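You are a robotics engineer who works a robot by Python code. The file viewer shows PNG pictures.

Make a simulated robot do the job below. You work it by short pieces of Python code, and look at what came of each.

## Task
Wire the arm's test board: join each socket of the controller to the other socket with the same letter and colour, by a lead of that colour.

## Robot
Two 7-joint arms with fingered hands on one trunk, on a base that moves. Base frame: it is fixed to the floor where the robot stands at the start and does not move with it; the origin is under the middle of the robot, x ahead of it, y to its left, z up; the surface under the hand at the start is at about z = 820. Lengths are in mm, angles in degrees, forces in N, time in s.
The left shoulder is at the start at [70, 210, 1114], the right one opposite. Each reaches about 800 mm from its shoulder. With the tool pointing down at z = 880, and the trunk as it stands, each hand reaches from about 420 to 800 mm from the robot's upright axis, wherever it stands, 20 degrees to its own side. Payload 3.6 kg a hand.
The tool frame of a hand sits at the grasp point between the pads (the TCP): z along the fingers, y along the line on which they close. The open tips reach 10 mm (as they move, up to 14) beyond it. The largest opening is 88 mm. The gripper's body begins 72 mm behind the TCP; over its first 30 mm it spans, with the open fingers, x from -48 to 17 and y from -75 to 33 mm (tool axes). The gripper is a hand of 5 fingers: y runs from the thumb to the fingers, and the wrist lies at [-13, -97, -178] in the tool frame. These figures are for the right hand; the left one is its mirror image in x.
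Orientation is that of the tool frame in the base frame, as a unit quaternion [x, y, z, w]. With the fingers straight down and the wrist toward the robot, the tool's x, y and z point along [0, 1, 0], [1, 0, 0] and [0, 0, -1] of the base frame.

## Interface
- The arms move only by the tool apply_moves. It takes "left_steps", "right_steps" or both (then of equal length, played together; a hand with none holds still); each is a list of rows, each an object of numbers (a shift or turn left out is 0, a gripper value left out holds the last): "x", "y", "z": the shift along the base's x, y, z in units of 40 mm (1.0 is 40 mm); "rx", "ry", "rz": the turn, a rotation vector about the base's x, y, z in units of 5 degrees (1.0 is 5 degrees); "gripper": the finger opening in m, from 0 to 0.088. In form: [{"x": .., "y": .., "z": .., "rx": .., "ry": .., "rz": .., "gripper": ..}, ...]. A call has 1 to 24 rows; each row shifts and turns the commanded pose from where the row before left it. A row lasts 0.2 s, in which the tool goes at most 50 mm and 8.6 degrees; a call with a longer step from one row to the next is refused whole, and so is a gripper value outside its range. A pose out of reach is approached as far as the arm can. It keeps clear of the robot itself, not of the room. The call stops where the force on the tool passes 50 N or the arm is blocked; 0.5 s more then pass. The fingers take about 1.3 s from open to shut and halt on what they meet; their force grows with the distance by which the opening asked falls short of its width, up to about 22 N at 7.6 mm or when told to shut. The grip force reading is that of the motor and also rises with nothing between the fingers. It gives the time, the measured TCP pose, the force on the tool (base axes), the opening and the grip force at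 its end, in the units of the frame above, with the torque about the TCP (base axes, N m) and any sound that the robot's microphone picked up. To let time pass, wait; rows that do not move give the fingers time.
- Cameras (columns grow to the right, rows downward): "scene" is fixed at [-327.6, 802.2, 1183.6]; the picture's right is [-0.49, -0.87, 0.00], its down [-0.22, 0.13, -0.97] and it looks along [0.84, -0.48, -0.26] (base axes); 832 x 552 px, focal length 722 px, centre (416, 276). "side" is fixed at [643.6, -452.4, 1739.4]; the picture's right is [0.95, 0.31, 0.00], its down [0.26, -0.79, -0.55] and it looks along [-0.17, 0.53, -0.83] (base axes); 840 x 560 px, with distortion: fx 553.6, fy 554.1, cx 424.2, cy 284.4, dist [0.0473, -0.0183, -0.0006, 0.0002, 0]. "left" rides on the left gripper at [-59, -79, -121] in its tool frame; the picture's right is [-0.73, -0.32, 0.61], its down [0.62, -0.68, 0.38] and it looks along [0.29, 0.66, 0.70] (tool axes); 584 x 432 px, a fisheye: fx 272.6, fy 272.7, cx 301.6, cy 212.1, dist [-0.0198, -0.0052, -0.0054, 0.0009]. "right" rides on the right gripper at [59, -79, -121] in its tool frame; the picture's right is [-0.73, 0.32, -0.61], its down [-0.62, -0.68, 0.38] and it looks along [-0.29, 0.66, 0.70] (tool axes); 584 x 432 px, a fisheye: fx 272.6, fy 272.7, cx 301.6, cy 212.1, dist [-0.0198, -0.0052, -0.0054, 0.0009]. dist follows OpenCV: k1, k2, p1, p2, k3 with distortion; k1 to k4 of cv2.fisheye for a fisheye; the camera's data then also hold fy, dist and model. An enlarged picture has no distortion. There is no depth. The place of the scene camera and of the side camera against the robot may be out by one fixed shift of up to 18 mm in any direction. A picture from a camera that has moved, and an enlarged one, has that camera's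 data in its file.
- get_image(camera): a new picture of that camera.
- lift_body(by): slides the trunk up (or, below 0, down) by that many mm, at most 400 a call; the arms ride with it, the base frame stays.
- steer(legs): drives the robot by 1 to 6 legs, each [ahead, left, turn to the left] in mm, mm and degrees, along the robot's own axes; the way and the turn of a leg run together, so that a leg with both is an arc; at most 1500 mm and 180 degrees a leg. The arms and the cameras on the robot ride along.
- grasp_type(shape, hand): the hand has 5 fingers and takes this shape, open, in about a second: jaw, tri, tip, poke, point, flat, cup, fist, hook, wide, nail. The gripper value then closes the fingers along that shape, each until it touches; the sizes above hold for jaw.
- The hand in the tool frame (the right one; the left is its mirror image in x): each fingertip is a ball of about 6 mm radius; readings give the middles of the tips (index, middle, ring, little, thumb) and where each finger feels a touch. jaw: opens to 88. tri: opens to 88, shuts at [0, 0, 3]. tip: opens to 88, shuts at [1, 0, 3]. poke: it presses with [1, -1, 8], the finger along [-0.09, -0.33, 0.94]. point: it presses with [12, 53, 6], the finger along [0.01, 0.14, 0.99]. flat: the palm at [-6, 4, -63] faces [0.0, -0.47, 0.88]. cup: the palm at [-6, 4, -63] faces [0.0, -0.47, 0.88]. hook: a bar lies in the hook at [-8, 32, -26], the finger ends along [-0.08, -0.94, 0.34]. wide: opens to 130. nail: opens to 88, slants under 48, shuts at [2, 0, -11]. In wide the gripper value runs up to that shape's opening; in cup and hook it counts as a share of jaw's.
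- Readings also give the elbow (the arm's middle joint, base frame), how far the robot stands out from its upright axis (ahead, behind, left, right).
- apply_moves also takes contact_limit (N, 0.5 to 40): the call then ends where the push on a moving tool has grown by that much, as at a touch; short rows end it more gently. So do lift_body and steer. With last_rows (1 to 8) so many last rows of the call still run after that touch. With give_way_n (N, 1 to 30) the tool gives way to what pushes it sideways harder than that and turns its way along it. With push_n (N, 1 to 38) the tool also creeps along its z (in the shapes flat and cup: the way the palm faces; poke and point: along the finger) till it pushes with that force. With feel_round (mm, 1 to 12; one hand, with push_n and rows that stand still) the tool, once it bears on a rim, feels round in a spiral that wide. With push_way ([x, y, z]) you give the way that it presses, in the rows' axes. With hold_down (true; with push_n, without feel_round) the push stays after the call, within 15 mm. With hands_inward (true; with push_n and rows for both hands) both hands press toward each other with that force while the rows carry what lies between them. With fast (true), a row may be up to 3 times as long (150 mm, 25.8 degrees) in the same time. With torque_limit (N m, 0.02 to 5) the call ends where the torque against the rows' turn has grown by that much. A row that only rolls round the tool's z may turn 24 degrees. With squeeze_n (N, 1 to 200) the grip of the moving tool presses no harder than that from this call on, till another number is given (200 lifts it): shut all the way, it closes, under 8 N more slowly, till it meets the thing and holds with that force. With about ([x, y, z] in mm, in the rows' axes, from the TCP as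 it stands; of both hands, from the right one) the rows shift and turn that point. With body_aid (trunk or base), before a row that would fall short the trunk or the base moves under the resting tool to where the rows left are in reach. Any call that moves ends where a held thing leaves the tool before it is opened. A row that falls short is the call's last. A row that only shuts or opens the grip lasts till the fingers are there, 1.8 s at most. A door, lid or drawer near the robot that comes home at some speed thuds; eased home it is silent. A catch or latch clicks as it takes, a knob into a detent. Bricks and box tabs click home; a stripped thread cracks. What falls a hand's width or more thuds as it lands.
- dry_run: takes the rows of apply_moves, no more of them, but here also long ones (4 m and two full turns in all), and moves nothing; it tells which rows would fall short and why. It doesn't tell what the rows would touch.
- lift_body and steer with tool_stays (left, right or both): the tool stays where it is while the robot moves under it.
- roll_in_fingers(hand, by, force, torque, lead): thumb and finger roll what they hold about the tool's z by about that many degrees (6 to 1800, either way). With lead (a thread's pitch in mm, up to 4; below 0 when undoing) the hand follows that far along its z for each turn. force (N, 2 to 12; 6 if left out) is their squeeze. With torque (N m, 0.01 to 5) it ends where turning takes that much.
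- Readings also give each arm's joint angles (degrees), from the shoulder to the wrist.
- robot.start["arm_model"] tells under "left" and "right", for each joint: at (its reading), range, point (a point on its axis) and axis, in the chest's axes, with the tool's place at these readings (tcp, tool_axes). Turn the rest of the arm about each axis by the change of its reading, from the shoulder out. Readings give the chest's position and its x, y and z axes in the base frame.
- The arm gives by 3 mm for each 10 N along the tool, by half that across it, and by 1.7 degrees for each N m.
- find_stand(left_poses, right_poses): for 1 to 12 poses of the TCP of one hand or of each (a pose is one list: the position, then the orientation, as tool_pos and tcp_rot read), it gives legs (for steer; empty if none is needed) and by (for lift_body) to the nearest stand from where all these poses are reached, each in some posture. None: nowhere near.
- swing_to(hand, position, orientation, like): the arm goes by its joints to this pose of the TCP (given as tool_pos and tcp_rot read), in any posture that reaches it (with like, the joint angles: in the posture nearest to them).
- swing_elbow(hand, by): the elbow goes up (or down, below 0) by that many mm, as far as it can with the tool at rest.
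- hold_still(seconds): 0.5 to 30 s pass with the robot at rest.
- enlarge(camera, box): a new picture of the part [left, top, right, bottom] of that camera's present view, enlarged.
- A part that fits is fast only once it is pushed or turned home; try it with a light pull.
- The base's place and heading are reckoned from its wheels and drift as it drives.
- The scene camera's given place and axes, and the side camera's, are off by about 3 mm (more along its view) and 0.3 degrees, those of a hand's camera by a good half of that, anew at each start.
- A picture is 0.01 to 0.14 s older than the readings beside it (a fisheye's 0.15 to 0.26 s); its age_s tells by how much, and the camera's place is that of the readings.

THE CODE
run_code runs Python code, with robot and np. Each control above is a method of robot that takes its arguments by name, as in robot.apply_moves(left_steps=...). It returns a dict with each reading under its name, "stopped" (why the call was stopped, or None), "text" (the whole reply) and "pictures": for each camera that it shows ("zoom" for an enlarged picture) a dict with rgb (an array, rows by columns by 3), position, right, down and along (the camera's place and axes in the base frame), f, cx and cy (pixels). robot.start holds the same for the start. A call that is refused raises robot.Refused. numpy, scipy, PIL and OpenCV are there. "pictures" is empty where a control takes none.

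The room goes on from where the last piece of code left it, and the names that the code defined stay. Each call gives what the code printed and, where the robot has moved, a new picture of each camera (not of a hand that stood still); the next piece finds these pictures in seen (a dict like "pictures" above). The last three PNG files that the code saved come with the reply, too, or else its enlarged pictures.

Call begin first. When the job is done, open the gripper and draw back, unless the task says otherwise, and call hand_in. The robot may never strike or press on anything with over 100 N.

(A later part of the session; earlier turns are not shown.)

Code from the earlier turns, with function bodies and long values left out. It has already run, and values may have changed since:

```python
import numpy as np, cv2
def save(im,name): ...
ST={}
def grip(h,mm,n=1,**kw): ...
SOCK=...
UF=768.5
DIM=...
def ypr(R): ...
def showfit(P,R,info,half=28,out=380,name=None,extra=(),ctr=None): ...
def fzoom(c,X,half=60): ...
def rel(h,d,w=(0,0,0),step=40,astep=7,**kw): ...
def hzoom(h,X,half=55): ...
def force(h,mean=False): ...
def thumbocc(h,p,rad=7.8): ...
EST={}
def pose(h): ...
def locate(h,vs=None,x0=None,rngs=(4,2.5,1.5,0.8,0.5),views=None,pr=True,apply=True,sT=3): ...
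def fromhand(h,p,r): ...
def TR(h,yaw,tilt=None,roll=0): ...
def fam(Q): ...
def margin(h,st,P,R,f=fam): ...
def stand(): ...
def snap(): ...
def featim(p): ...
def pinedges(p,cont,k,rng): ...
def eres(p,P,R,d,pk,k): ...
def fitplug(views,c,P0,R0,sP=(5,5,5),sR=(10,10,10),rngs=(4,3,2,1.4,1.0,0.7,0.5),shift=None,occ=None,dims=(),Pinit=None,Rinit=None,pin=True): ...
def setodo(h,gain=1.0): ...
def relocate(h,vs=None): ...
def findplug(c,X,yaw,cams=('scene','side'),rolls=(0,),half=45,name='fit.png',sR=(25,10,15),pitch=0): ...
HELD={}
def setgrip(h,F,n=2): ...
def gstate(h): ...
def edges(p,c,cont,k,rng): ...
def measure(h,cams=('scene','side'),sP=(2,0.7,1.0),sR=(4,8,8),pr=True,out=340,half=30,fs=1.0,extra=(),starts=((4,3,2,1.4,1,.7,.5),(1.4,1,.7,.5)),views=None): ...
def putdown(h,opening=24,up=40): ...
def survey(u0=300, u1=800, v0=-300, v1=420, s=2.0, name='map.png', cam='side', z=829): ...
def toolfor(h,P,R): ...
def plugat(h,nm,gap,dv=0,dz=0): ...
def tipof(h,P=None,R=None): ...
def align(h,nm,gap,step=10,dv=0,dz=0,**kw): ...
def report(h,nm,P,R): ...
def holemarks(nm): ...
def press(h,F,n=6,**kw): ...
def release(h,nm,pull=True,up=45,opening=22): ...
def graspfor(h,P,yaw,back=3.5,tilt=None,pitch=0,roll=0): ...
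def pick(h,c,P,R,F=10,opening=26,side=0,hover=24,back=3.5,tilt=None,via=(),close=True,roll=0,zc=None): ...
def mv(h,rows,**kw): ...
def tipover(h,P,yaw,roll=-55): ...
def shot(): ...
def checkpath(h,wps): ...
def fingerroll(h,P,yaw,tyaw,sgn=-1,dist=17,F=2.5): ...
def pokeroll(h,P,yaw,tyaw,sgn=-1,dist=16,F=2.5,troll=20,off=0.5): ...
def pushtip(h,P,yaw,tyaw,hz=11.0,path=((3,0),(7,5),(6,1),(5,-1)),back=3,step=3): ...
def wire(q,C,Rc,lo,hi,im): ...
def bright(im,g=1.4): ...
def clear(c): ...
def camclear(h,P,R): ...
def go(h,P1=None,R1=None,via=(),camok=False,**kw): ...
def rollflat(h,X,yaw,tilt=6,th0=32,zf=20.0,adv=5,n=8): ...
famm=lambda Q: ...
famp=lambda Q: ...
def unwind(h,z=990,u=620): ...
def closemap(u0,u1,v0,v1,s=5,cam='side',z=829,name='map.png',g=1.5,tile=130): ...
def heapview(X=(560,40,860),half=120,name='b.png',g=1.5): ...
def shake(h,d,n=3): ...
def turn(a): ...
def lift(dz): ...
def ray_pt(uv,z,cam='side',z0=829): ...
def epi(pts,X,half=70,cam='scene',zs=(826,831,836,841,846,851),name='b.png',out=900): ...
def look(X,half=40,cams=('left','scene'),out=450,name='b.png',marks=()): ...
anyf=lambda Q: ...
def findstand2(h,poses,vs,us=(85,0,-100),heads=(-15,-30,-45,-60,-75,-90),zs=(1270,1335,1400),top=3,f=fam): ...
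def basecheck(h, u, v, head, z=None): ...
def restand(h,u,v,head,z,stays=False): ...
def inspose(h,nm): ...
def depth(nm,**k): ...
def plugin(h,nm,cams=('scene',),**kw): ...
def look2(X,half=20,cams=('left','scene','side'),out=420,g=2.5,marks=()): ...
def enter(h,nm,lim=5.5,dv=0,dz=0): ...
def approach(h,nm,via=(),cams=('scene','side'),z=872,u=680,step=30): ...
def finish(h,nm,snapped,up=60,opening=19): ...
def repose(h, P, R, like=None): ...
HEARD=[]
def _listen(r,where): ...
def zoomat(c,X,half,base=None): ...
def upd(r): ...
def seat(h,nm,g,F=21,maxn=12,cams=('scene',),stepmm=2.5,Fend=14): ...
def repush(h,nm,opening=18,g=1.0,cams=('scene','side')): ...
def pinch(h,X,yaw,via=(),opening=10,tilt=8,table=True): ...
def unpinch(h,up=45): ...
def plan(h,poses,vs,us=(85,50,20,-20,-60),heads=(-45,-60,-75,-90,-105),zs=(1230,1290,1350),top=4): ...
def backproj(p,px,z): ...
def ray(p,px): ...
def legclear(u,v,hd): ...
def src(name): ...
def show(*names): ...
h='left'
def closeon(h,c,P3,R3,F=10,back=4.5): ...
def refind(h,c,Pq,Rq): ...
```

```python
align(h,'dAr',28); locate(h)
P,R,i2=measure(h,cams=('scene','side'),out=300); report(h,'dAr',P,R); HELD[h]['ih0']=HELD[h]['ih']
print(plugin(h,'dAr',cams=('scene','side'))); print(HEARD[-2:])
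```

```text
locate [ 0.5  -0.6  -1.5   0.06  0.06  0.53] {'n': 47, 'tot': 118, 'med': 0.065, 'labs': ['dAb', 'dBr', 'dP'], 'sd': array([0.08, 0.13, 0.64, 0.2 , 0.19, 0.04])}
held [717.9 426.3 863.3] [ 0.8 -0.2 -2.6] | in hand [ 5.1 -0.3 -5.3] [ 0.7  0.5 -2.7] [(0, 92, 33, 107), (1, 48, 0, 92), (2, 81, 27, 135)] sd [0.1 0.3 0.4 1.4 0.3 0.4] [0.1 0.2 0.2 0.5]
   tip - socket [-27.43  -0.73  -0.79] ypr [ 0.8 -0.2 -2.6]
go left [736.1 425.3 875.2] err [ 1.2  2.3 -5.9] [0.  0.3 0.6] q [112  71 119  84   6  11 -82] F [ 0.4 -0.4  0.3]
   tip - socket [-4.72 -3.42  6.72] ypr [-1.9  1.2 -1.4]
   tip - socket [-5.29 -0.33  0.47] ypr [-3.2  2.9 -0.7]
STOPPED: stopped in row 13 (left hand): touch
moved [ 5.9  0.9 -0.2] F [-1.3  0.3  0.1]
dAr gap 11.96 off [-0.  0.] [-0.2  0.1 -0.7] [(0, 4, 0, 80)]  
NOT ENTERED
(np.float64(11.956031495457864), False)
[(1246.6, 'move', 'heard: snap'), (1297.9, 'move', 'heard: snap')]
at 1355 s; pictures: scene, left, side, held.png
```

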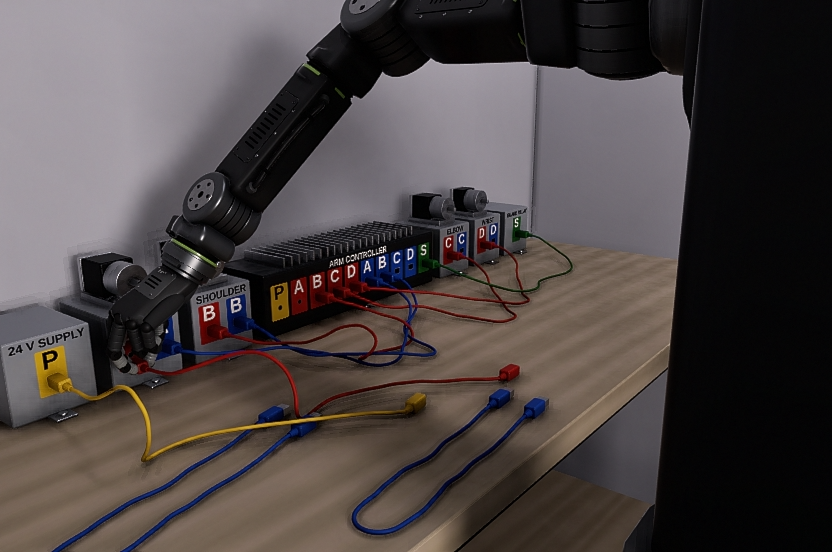

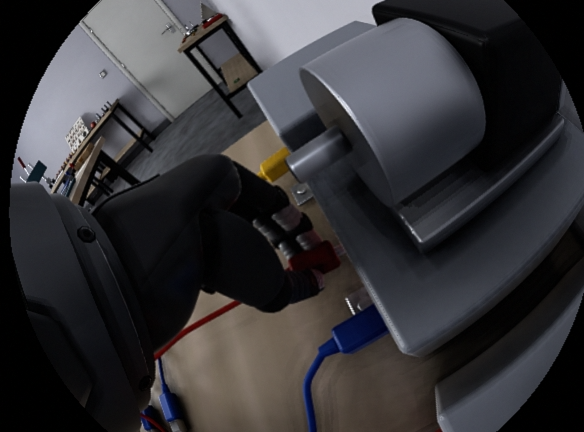

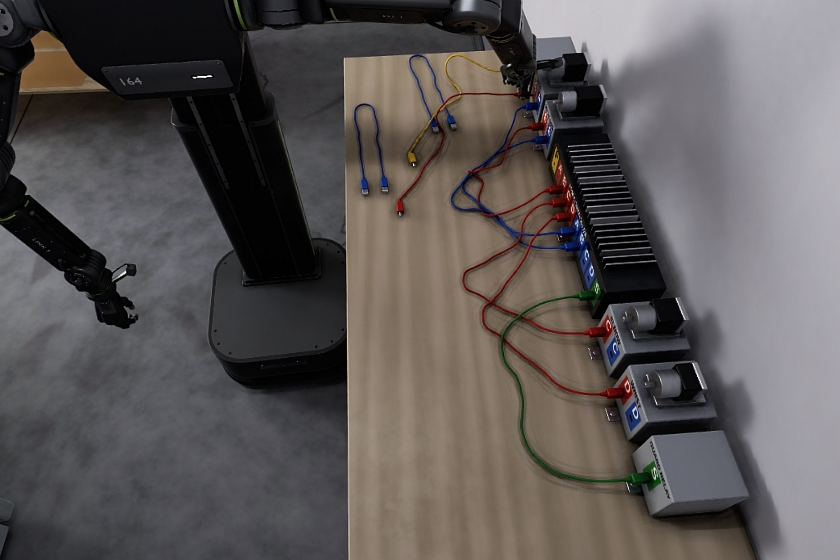

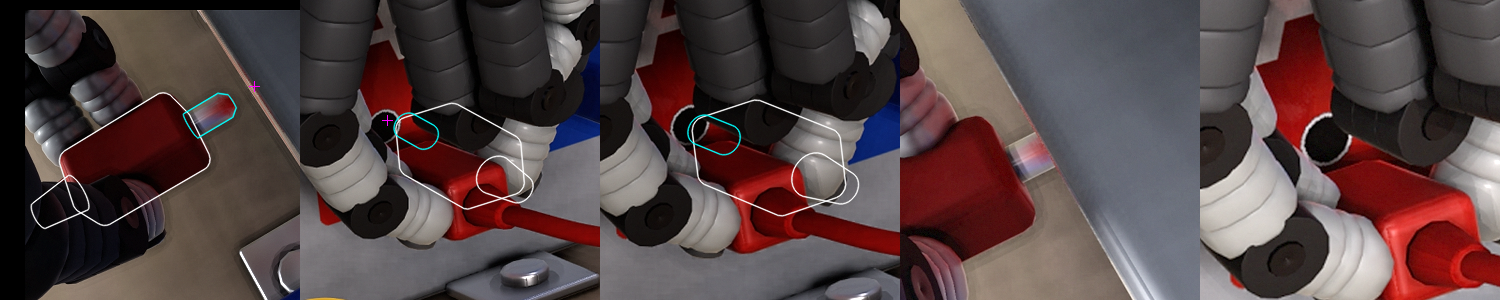

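```python
rel(h,[-34,0,5],step=8); EST.pop(h,None)
relocate(h)
HELD[h]['ih']=HELD[h]['ih0']
P,R,i1=measure(h,cams=('scene','side'),out=300,sP=(3,1,1.5),sR=(8,15,10)); report(h,'dAr',P,R); HELD[h]['ih0']=HELD[h]['ih']
save(i1['im'],'appr.png')
show('align','_go0','pose','locate','setodo')
```

```text
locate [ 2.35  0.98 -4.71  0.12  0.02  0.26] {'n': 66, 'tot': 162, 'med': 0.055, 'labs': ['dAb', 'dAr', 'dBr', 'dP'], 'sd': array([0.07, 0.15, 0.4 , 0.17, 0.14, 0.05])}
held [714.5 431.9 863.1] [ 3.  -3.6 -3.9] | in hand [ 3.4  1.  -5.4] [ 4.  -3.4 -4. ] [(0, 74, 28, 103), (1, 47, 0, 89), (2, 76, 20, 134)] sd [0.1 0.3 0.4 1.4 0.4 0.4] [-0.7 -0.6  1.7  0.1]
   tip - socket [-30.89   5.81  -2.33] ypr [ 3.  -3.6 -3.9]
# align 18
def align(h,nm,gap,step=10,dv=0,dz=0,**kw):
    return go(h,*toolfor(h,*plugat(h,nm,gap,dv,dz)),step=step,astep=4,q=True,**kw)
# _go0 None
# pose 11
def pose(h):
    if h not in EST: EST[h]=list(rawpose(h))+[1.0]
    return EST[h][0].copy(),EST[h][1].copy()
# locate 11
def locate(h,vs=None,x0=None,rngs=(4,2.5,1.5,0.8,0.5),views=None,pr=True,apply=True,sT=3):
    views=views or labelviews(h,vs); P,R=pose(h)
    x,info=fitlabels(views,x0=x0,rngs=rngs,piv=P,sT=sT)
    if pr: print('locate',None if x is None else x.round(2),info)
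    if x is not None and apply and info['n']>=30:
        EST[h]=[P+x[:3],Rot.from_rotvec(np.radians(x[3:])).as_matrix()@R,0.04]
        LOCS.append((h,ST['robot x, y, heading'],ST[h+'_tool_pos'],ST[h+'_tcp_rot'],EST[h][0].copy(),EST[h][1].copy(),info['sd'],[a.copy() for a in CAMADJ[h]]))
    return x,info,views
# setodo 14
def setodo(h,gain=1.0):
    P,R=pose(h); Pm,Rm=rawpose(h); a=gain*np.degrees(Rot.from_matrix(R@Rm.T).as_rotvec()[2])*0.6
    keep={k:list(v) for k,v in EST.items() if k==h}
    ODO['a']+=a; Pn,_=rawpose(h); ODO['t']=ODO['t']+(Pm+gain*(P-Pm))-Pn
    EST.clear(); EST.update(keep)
at 1356 s; pictures: scene, left, side, appr.png
```

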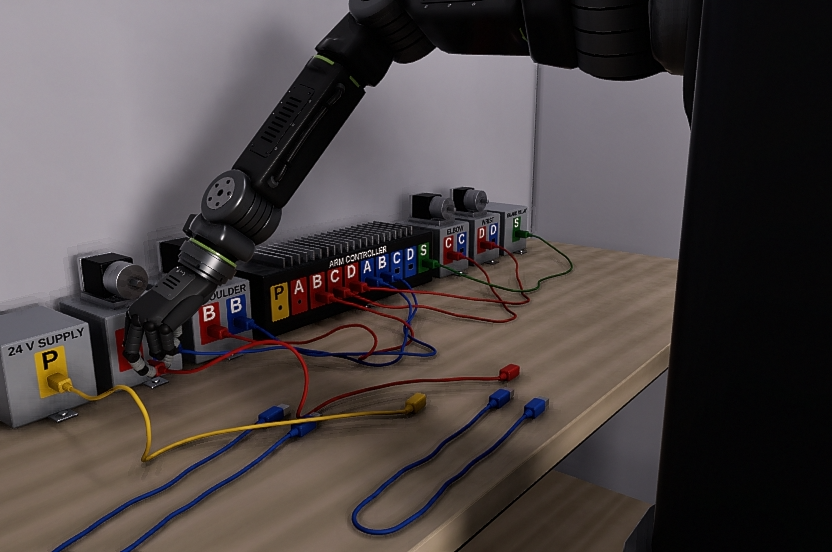

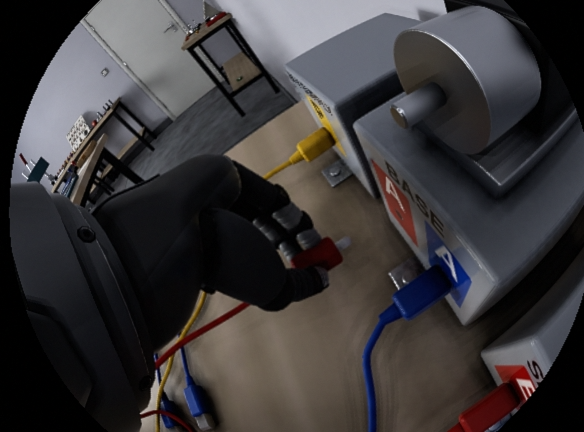

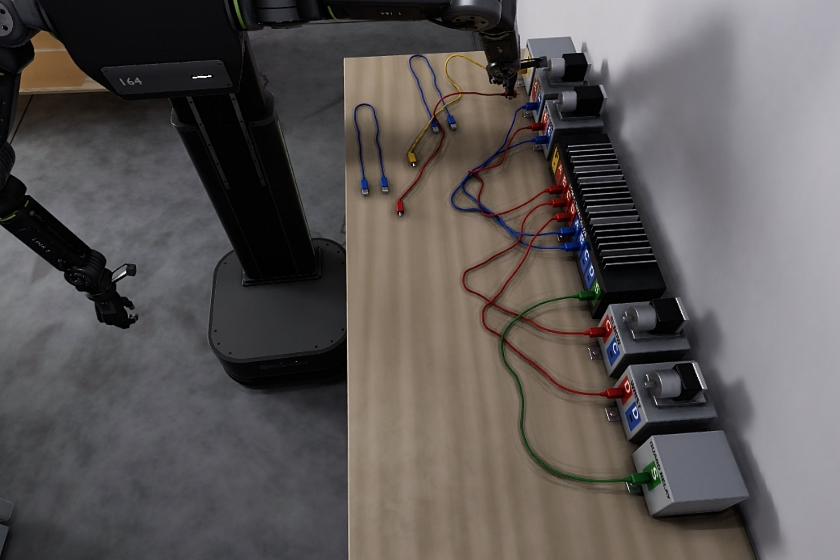

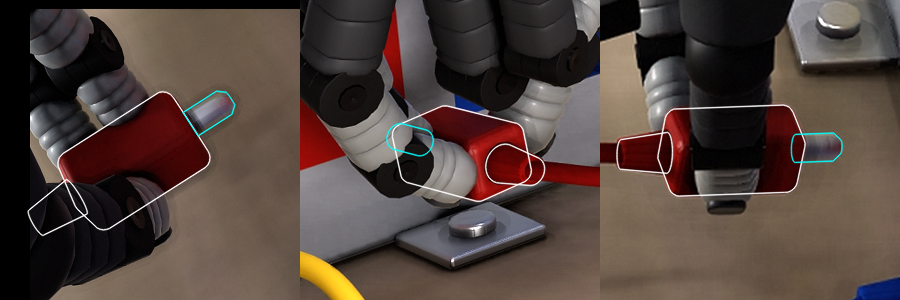

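```python
def abscheck(h,nm,cams=('scene','side')):
    H=HELD[h]; P,R=fromhand(h,*H['ih'])
    vs=[fzoom(cam,P,45) for cam in cams]; best=None
    for dz in (0,-4,4):
        o=fitplug(vs,H['c'],P,R,sP=(4,4,4),sR=(1.5,1.5,3),shift=[0.2]*len(vs),occ=[None]*len(vs),rngs=(4,3,2,1.4,1,.7,.5),Pinit=P+[0,0,dz],Rinit=R)
        if best is None or o[2]['score']>best[2]['score']: best=o
    P2,R2,inf=best; print('abs-est',(P2-P).round(1),inf['n']); report(h,nm,P2,R2)
    return P2,R2,showfit(P2,R2,inf,half=30,out=340,extra=holemarks(nm),ctr=P2+4*R2[:,0])
align(h,'dAr',28); locate(h)
P,R,i2=measure(h,cams=('scene','side'),out=300); report(h,'dAr',P,R); HELD[h]['ih0']=HELD[h]['ih']
align(h,'dAr',4,step=6,contact_limit=3,camok=True)
P2,R2,im=abscheck(h,'dAr'); save(im,'b.png')
```

```text
locate [-2.2   1.4  -0.07  0.06  0.32  0.19] {'n': 87, 'tot': 199, 'med': 0.088, 'labs': ['dAb', 'dAr', 'dBr', 'dP'], 'sd': array([0.07, 0.11, 0.23, 0.14, 0.18, 0.05])}
held [715.1 428.8 863.9] [ 0.  -0.4 -3.7] | in hand [ 3.5  1.1 -5.5] [ 3.9 -3.4 -3.7] [(0, 82, 32, 103), (1, 32, 1, 92), (2, 83, 26, 136)] sd [0.1 0.3 0.4 1.5 0.4 0.5] [-0.  -0.1 -0.5 -0.4]
   tip - socket [-30.18   1.52  -0.28] ypr [ 0.  -0.4 -3.7]
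abs-est [-0.1 -0.2 -1.2] [(0, 26, 0, 84), (1, 76, 23, 134)]
   tip - socket [-4.02 -0.21 -1.42] ypr [ 0.1 -0.4 -3.5]
at 1359 s; pictures: scene, left, side, b.png
```

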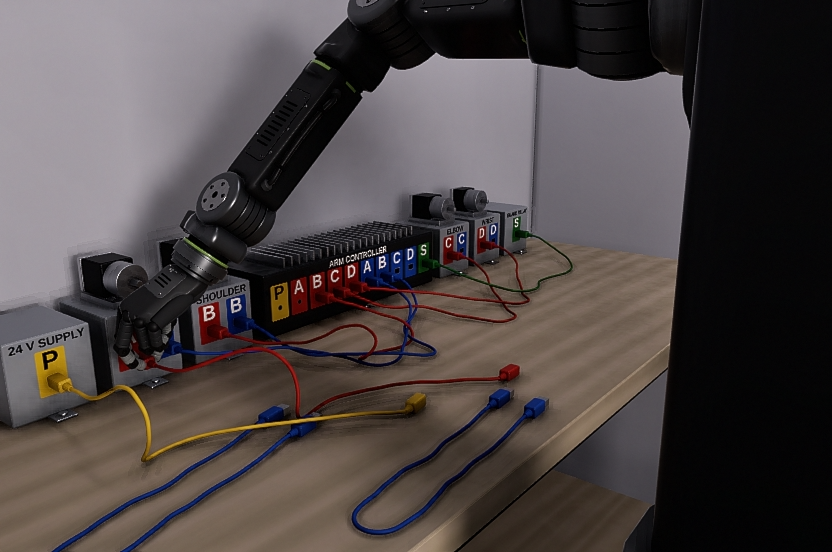

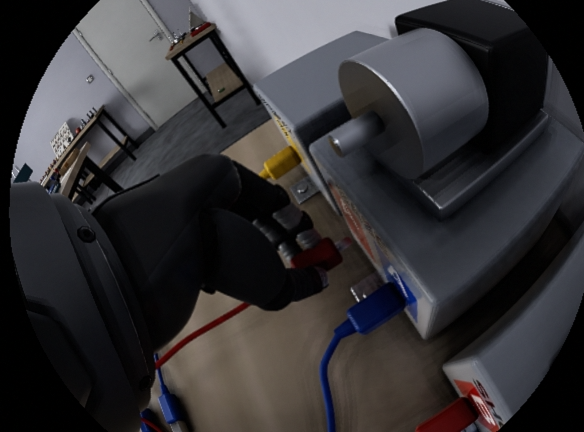

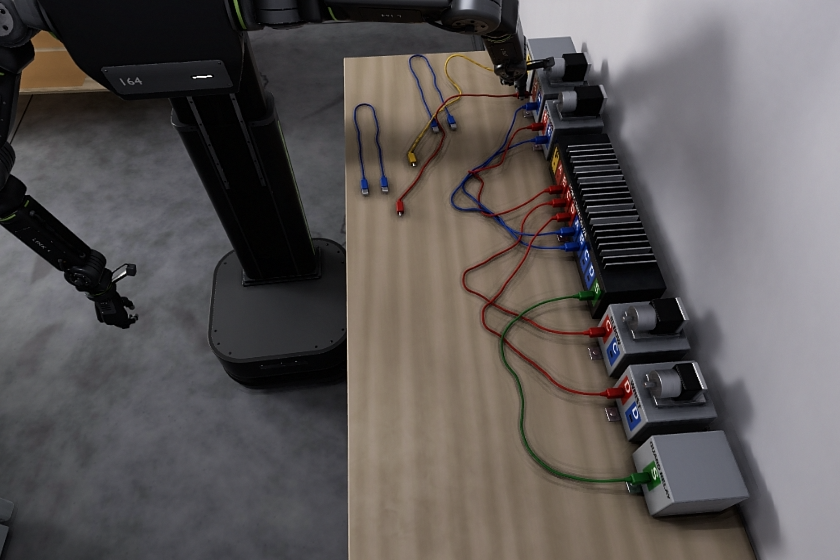

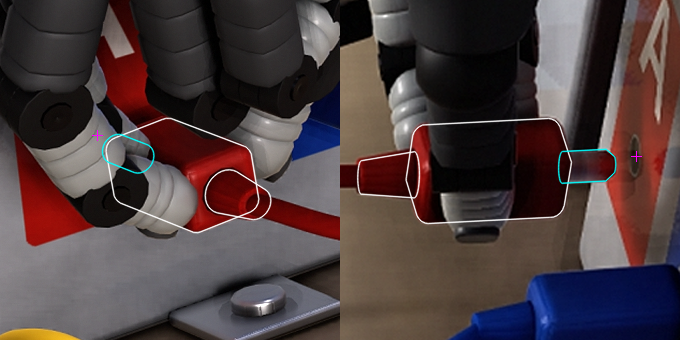

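```python
def pushin(h,nm,gap,cams=('scene','side'),lim=5.5):
    d=DIM[SOCK[nm][1]]
    P0=pose(h)[0]; r=rel(h,[gap+d['Lp']-1,0,0],step=0.8,contact_limit=lim)
    print('moved',(pose(h)[0]-P0).round(1),'F',force(h).round(1))
    g,im=depth(nm,cams=cams,g0=np.arange(d['Lp']+1,0,-3),out=300); save(im,'held.png'); print()
    if g>d['Lp']-2: print('NOT ENTERED'); return g,False
    g,sn=seat(h,nm,g,cams=cams)
    if sn: finish(h,nm,sn)
    else: print('NO SNAP')
    return g,sn
rel(h,[0,0.2,1.2])
print(pushin(h,'dAr',4)); print(HEARD[-2:])
```

```text
STOPPED: stopped in row 15 (left hand): touch
moved [9.4 0.  0.1] F [-3.1  0.4 -0.9]
dAr gap 6.28 off [0.4 0.9] [-0.3 -2.6 -3.4] [(0, 23, 0, 79), (1, 39, 0, 102)]

dAr gap 5.67 off [0.3 1.1] [ 0.  -3.2 -1.4] [(0, 22, 0, 79), (1, 45, 0, 103)]
   F [-6.7  2.4  0.5] tcp u 748.2
dAr gap 4.8 off [0.3 1.2] [-0.2 -3.8 -2.2] [(0, 21, 0, 79), (1, 44, 0, 102)]
   F [-5.5  2.4  0.2] tcp u 750.9
dAr gap 4.8 off [0.3 1.2] [-0.1 -3.7  0.2] [(0, 21, 0, 79), (1, 40, 0, 101)]
   F [-8.5  2.4  2.1] tcp u 752.7
dAr gap 3.08 off [0.1 0.1] [ 0.1  0.  -0.6] [(0, 11, 0, 80), (1, 6, 0, 102)]
   F [-12.7   2.6   1.1] tcp u 754.5
dAr gap -0.67 off [-0.   0.1] [-0.2  0.9 -2.1] [(0, 14, 0, 81), (1, 2, 0, 102)]
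   F [-15.4   4.7   0.5] tcp u 755.3
dAr gap 0.63 off [-0.1  0.1] [ 0.3 -0.3  2.4] [(0, 16, 0, 81), (1, 3, 0, 101)]
   F [-17.4   3.2   1.8] tcp u 756.0
dAr gap -0.1 off [-0.1  0.1] [-0.5  0.3 -1.5] [(0, 12, 0, 78)]
   F [-12.7   1.8   3.8] tcp u 757.5
dAr gap 1.1 off [-0.2  0.3] [0.2 0.2 3.7] [(0, 9, 0, 80)]
   F [-14.2   2.7   1.1] tcp u 759.0
dAr gap -0.23 off [-0.   0.1] [-0.  -0.  -0.3] [(0, 8, 0, 80)]
   F [-15.3   0.6   0.4] tcp u 760.1
dAr gap -0.2 off [-0.1  0.1] [-0.2  0.1 -0.5] [(0, 10, 0, 79)]
   F [-17.7   2.1   1.7] tcp u 761.1
dAr gap 0.57 off [-0.2  0.3] [0.4 0.3 1.5] [(0, 12, 0, 80)]
   F [-20.3   2.3   0.8] tcp u 762.3
NO SNAP
(np.float64(0.5727531956316625), False)
[(1246.6, 'move', 'heard: snap'), (1297.9, 'move', 'heard: snap')]
at 1377 s; pictures: scene, left, side, held.png, seat.png
```

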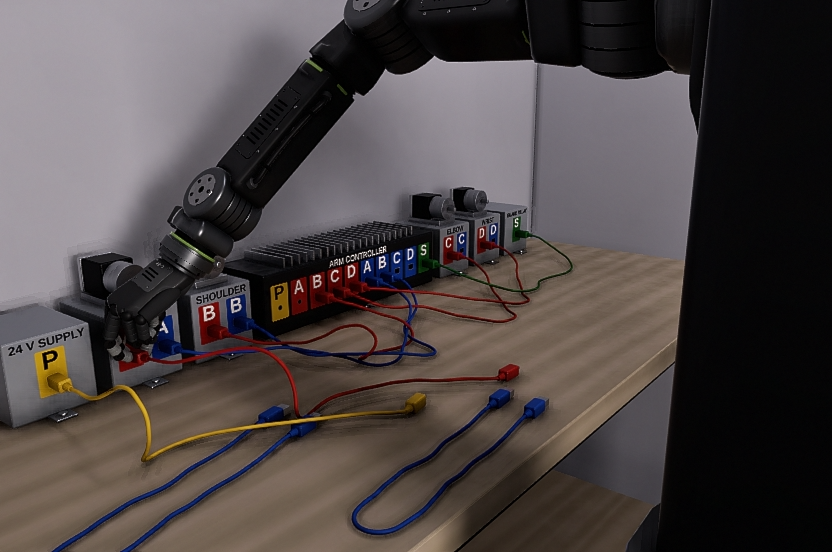

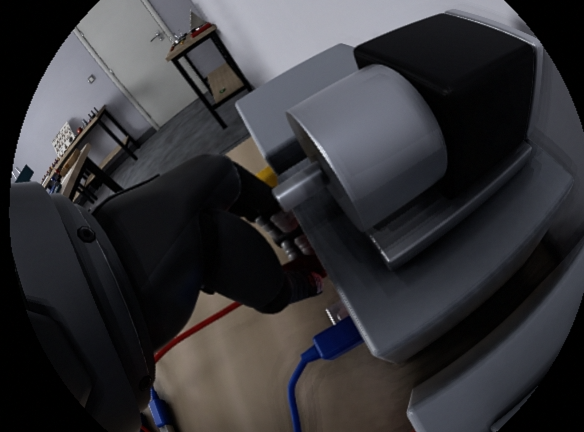

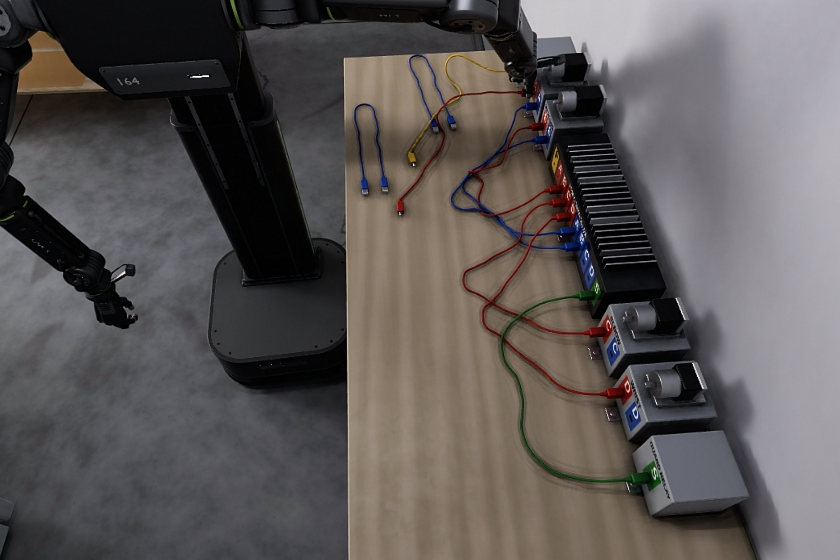

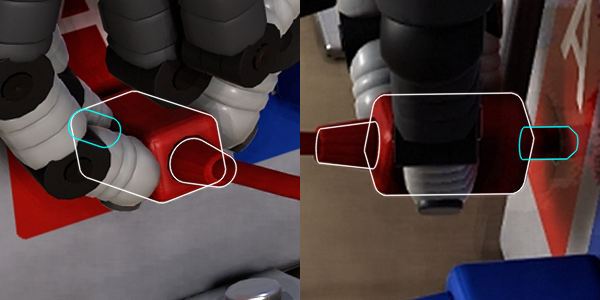

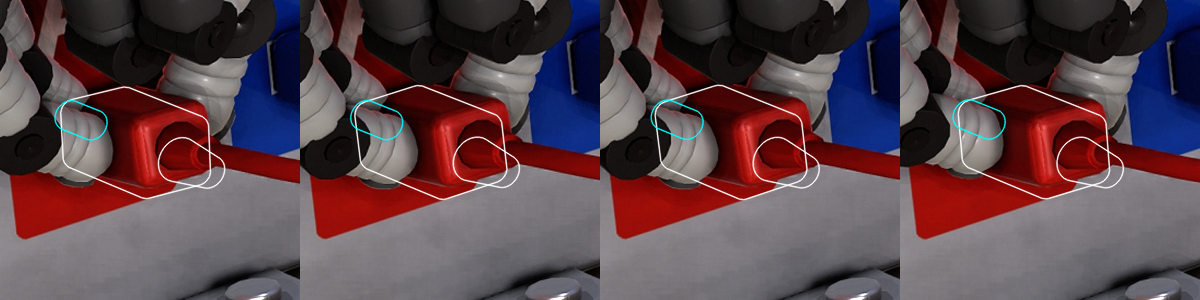

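```python
rel(h,[-5,0,0],step=1.5); print(force(h).round(1)); gstate(h)
P,R,inf=findplug('r',[750,427.3,865],0,cams=('scene','side'),sR=(10,10,10),pitch=5)
report(h,'dAr',P,R)
a=look2([752,427,864],half=28,cams=('left','scene','side'),out=420,g=1.8); save(a,'b.png')
```

```text
[-12.4   3.7   2.4]
t 1377.7 w 8.4 F 21.0 [[-5.4, 8.3, 2.3], [5.1, 9.4, 3.1], [4.5, -12.6, 1.6]] ['[[-5.5, 7.5, 2.3], [5.3, 6.6, 3.6], -, -, [3.8, -7.2, 2.1]]']
plug [749.7 426.1 867.7] [-20.5   7.    4. ] [(0, 7, 0, 82), (1, 58, 11, 121)] [-0.6 -0.5 -0.4  0.7]
   tip - socket [ 2.79 -9.27  6.51] ypr [-20.5   7.    4. ]
at 1378 s; pictures: scene, side, fit.png, b.png
```

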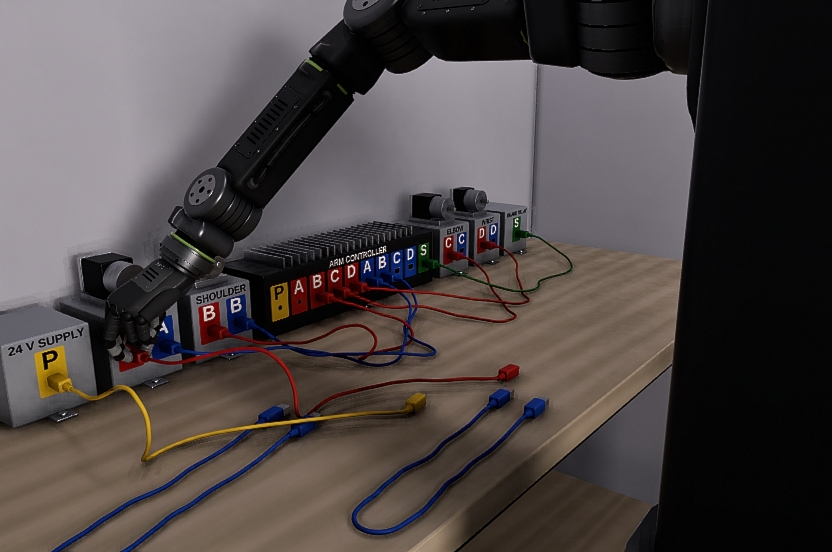

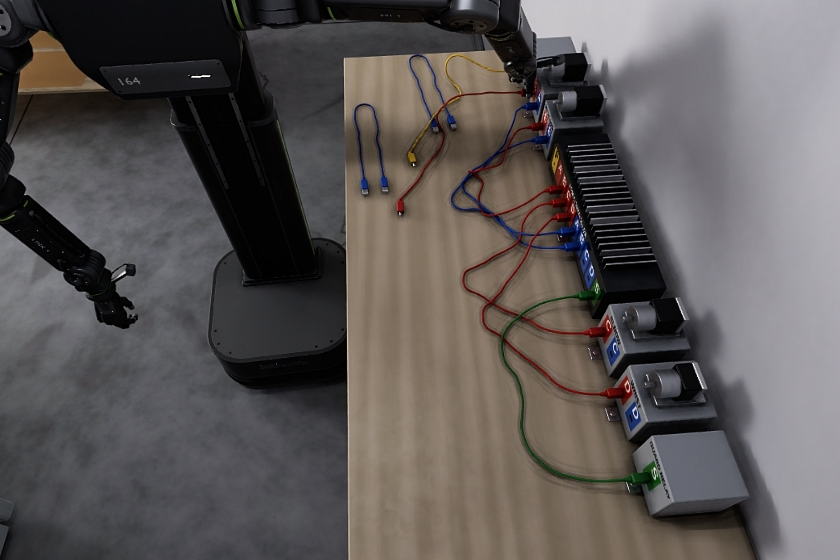

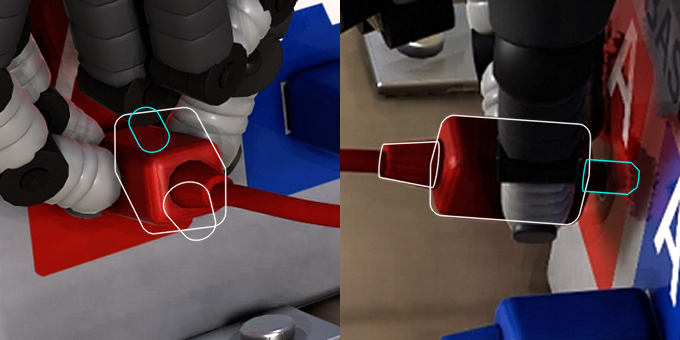

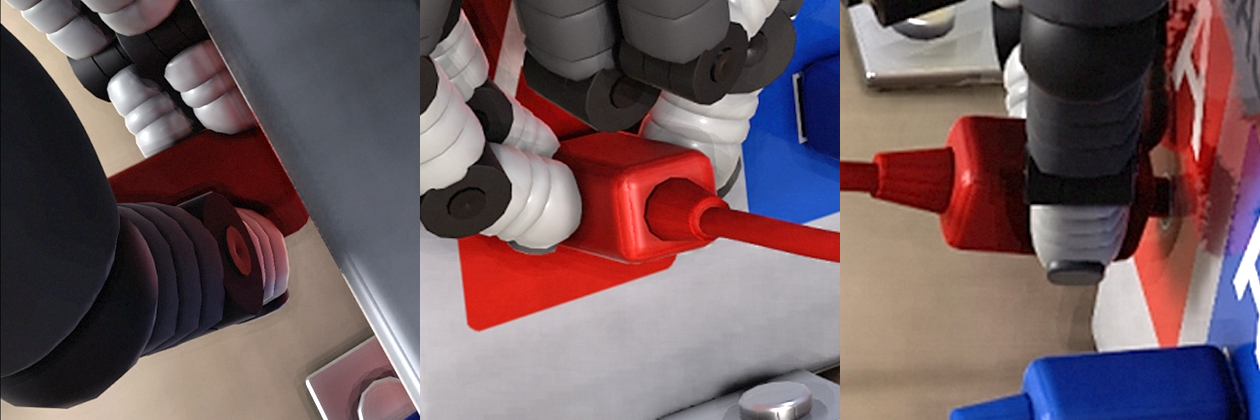

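```python
show('repush','depth','toolfor','plugat','tips')
for i in range(4):
    f=force(h)
    if f[0]>-2: break
    rel(h,[f[0]*0.3,f[1]*0.15,-0.5],step=1.5); r=robot.hold_still(seconds=0.5) if False else None
    print(force(h).round(1),pose(h)[0].round(1))
a=look2([752,427,864],half=28,cams=('left','scene','side'),out=420,g=1.8); save(a,'b.png')
```

```text
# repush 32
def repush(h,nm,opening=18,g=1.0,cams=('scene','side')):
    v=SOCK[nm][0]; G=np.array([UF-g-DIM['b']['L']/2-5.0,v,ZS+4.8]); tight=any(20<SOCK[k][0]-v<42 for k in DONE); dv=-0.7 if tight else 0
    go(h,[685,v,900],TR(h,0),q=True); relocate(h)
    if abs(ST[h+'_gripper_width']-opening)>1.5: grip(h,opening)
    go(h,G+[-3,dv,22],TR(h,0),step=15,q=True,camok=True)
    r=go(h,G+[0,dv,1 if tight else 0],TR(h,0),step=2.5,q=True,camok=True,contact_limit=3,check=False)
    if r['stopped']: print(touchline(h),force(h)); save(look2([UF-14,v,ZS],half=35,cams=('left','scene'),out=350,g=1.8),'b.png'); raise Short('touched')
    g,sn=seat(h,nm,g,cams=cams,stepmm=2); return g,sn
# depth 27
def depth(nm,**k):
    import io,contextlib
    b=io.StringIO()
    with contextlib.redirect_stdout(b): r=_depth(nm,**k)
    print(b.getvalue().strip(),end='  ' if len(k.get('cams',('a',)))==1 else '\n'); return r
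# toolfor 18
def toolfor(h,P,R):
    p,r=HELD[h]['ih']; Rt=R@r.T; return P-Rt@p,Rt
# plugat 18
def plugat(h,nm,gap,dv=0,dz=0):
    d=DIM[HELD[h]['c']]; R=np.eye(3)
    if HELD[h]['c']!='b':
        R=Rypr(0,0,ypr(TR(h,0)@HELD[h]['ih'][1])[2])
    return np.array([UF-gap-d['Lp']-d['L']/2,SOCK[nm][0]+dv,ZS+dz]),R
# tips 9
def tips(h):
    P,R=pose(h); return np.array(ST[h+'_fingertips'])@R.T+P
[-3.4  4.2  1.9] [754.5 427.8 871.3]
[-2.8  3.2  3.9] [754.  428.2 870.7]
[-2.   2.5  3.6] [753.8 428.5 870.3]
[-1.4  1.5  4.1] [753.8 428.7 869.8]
at 1380 s; pictures: scene, side, b.png
```

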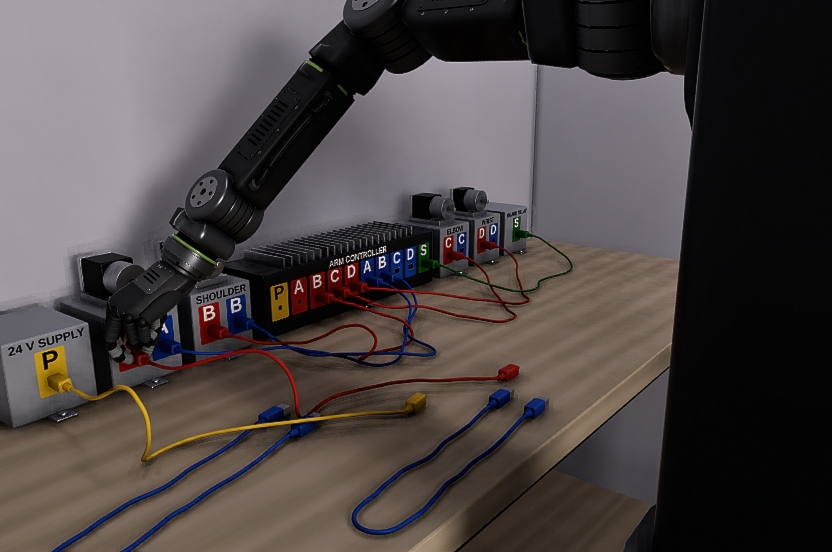

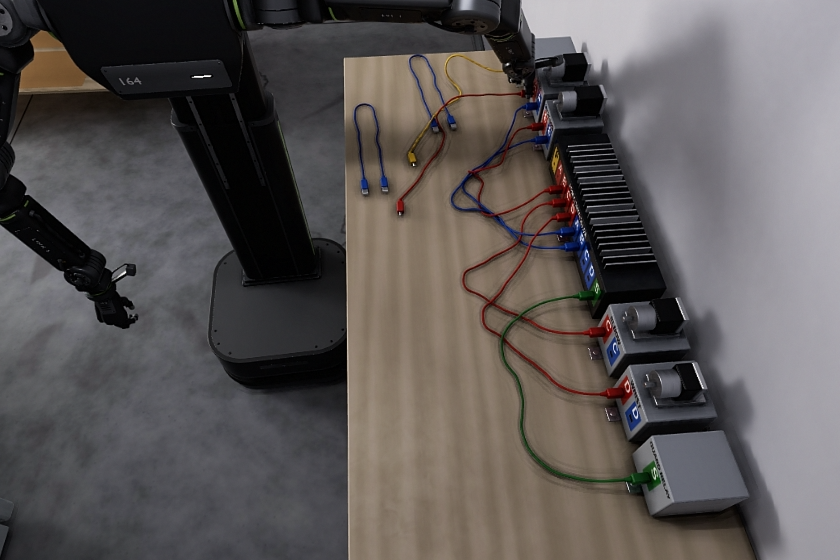

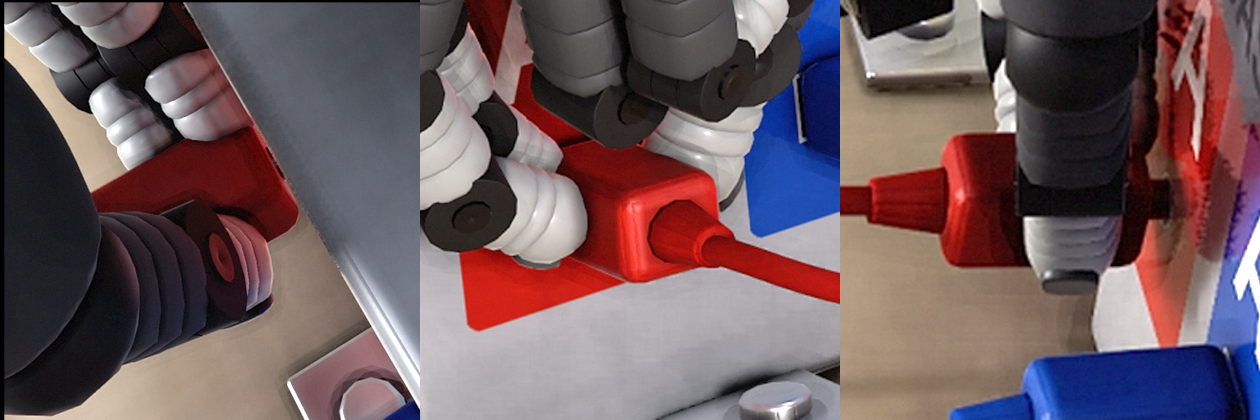

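```python
rel(h,[0,0,0.8]); grip(h,18,n=2); print(force(h).round(1))
g,im=depth('dAr',cams=('scene','side'),g0=(3,5,7),out=300); save(im,'held.png')
a=look2([752,427,864],half=28,cams=('left','scene','side'),out=420,g=1.8); save(a,'b.png')
print(pose(h)[0].round(1),ypr(pose(h)[1]@TR(h,0).T).round(1))
```

```text
[-3.2 -0.3 -0.5]
dAr gap 3.9 off [0.7 0.2] [-1.9 -0.9 -0.9] [(0, 29, 0, 79), (1, 40, 0, 102)]
[754.2 428.5 870.6] [-3.9  3.6  0.1]
at 1382 s; pictures: scene, left, side, held.png, b.png
```

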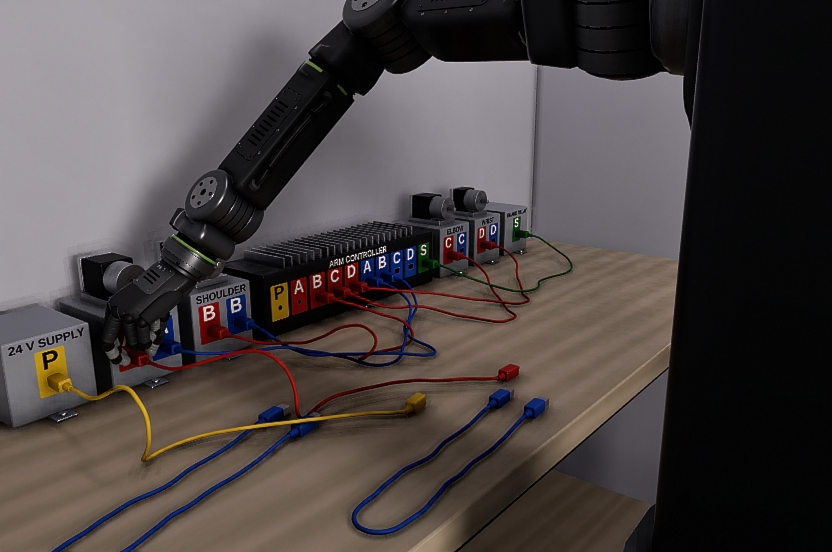

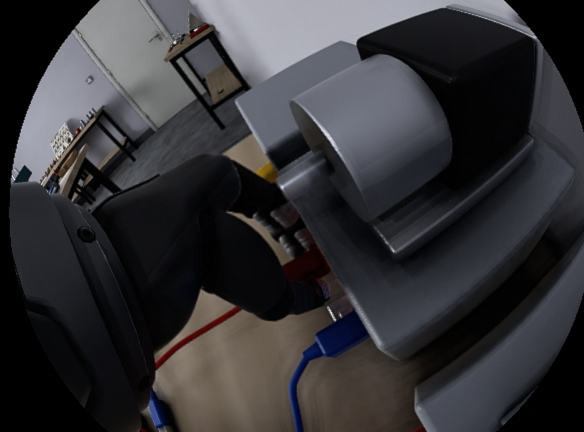

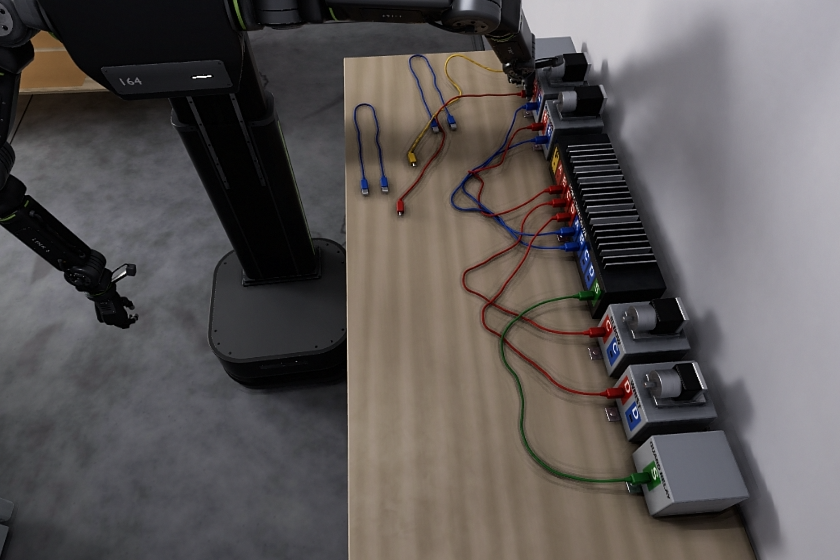

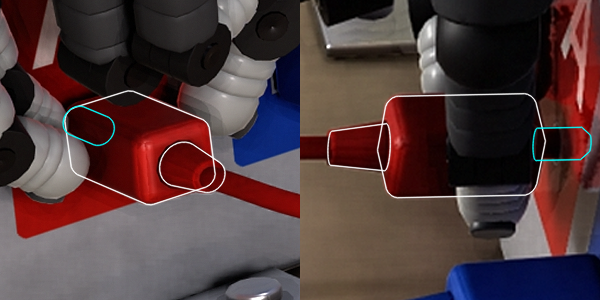

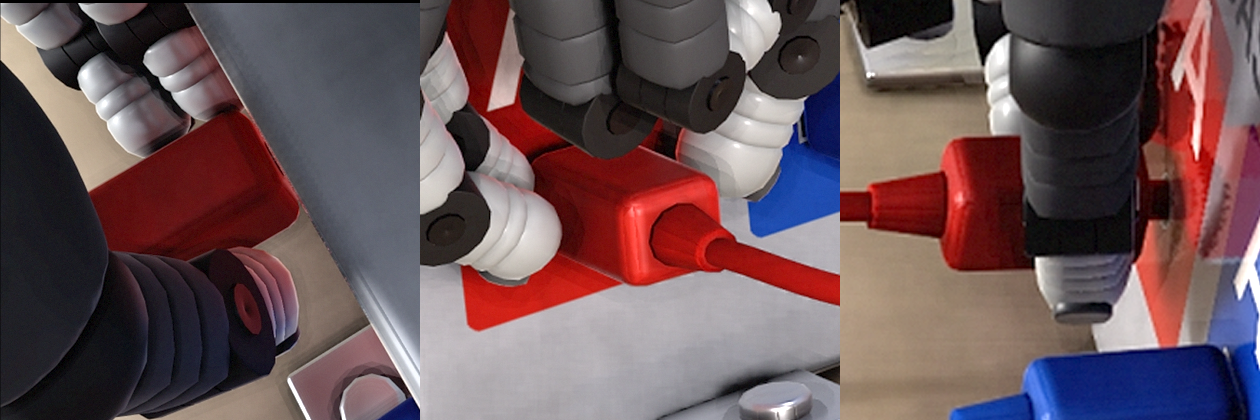

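```python
go(h,[745.2,427.5,869.4],TR(h,0),step=3,astep=2,q=True,camok=True,check=False,contact_limit=3)
Pp=np.array([UF-3.9-13.7,427.3,864]); p=hzoom(h,Pp,50)
P3,R3,inf=fitplug([p],'r',Pp,np.eye(3),sP=(4,4,4),sR=(2,2,3),shift=[0.01],occ=[thumbocc(h,p)],rngs=(4,3,2,1.2,.7,.5))
print('plug rel hand',(P3-pose(h)[0]).round(1),ypr(R3).round(1),inf['n'],force(h).round(1)); save(showfit(P3,R3,inf,half=30,out=400),'fit.png')
a=look2([750,427,864],half=28,cams=('left','scene','side'),out=420,g=1.8); save(a,'b.png')
```

```text
go left [748.7 424.8 865.9] err [-3.5  2.7  3.5] [0.  0.  0.3] q [110  72 122  81   5  13 -80] F [-0.5  1.6 -0.7]
plug rel hand [ 2.8  1.5 -2. ] [-1.4 -0.4 -0.1] [(0, 53, 0, 98)] [-0.5  1.6 -0.7]
at 1384 s; pictures: scene, left, side, fit.png, b.png
```

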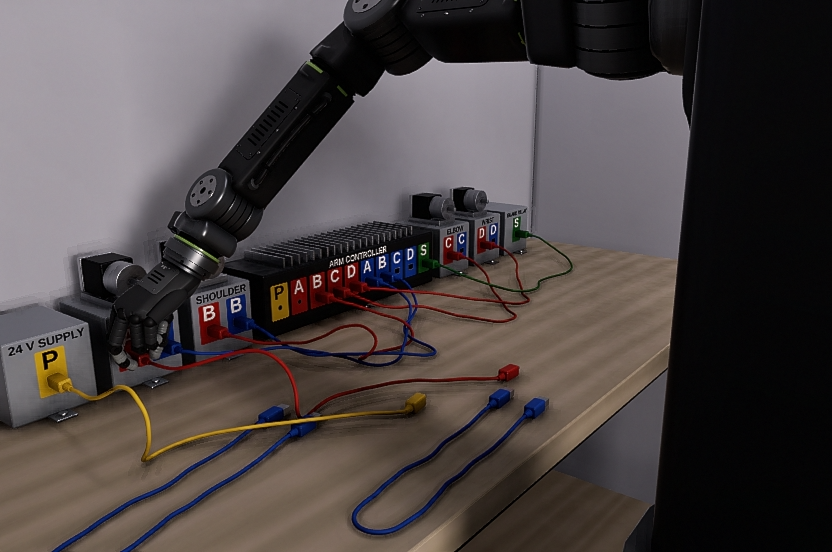

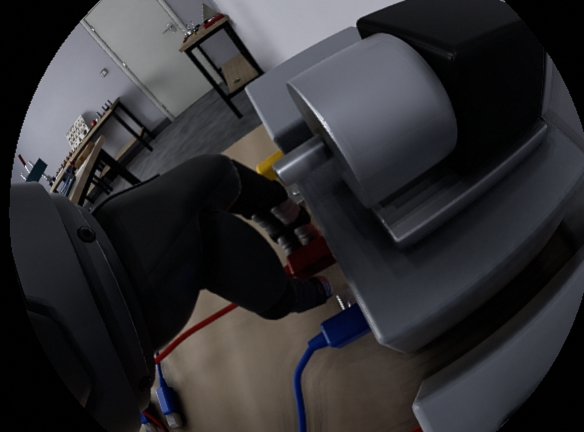

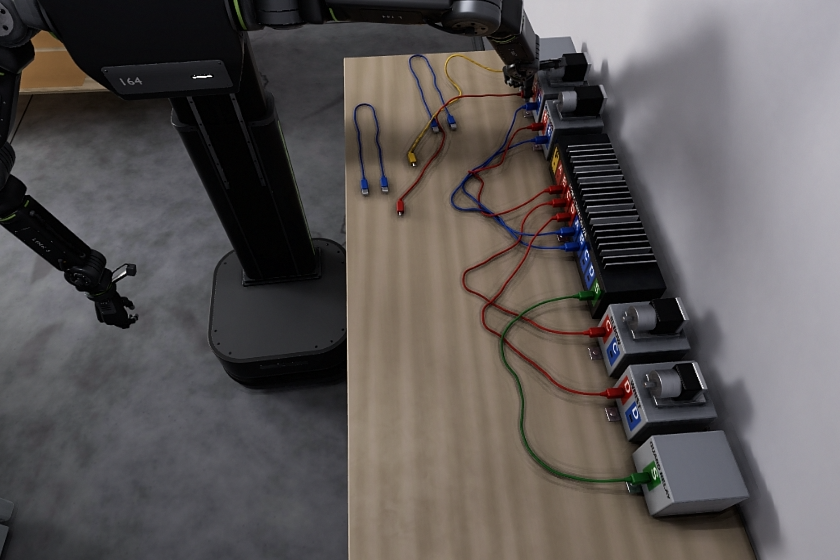

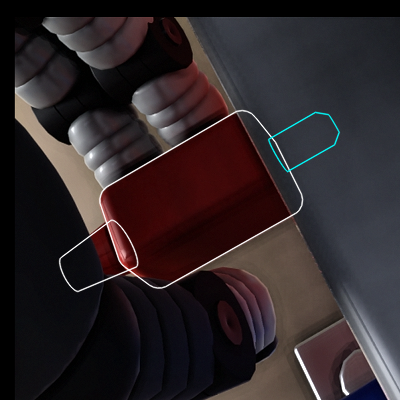

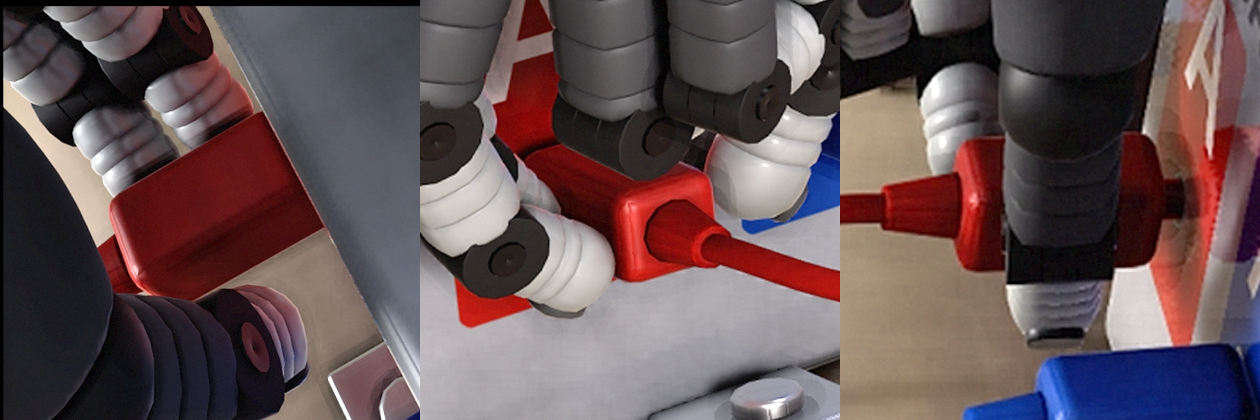

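```python
def relplug(h,c,Pp):
    p=hzoom(h,Pp,50)
    P3,R3,inf=fitplug([p],c,Pp,np.eye(3),sP=(4,4,4),sR=(2,2,3),shift=[0.01],occ=[thumbocc(h,p)],rngs=(4,3,2,1.2,.7,.5))
    d=P3-pose(h)[0]; print('plug rel hand',d.round(1),ypr(R3).round(1),inf['n'],force(h).round(1)); save(showfit(P3,R3,inf,half=30,out=400),'fit.png'); return d
rel(h,[-2.2,2,3.3],step=2)
d=relplug(h,'r',Pp); print(pose(h)[0].round(1))
a=look2([750,427,864],half=28,cams=('left','scene','side'),out=420,g=1.8); save(a,'b.png')
```

```text
plug rel hand [ 4.7 -0.5 -6.1] [-1.5 -0.8 -0.2] [(0, 57, 0, 80)] [ 0.1 -0.8 -0.1]
[746.3 426.8 870. ]
at 1385 s; pictures: scene, left, side, fit.png, b.png
```

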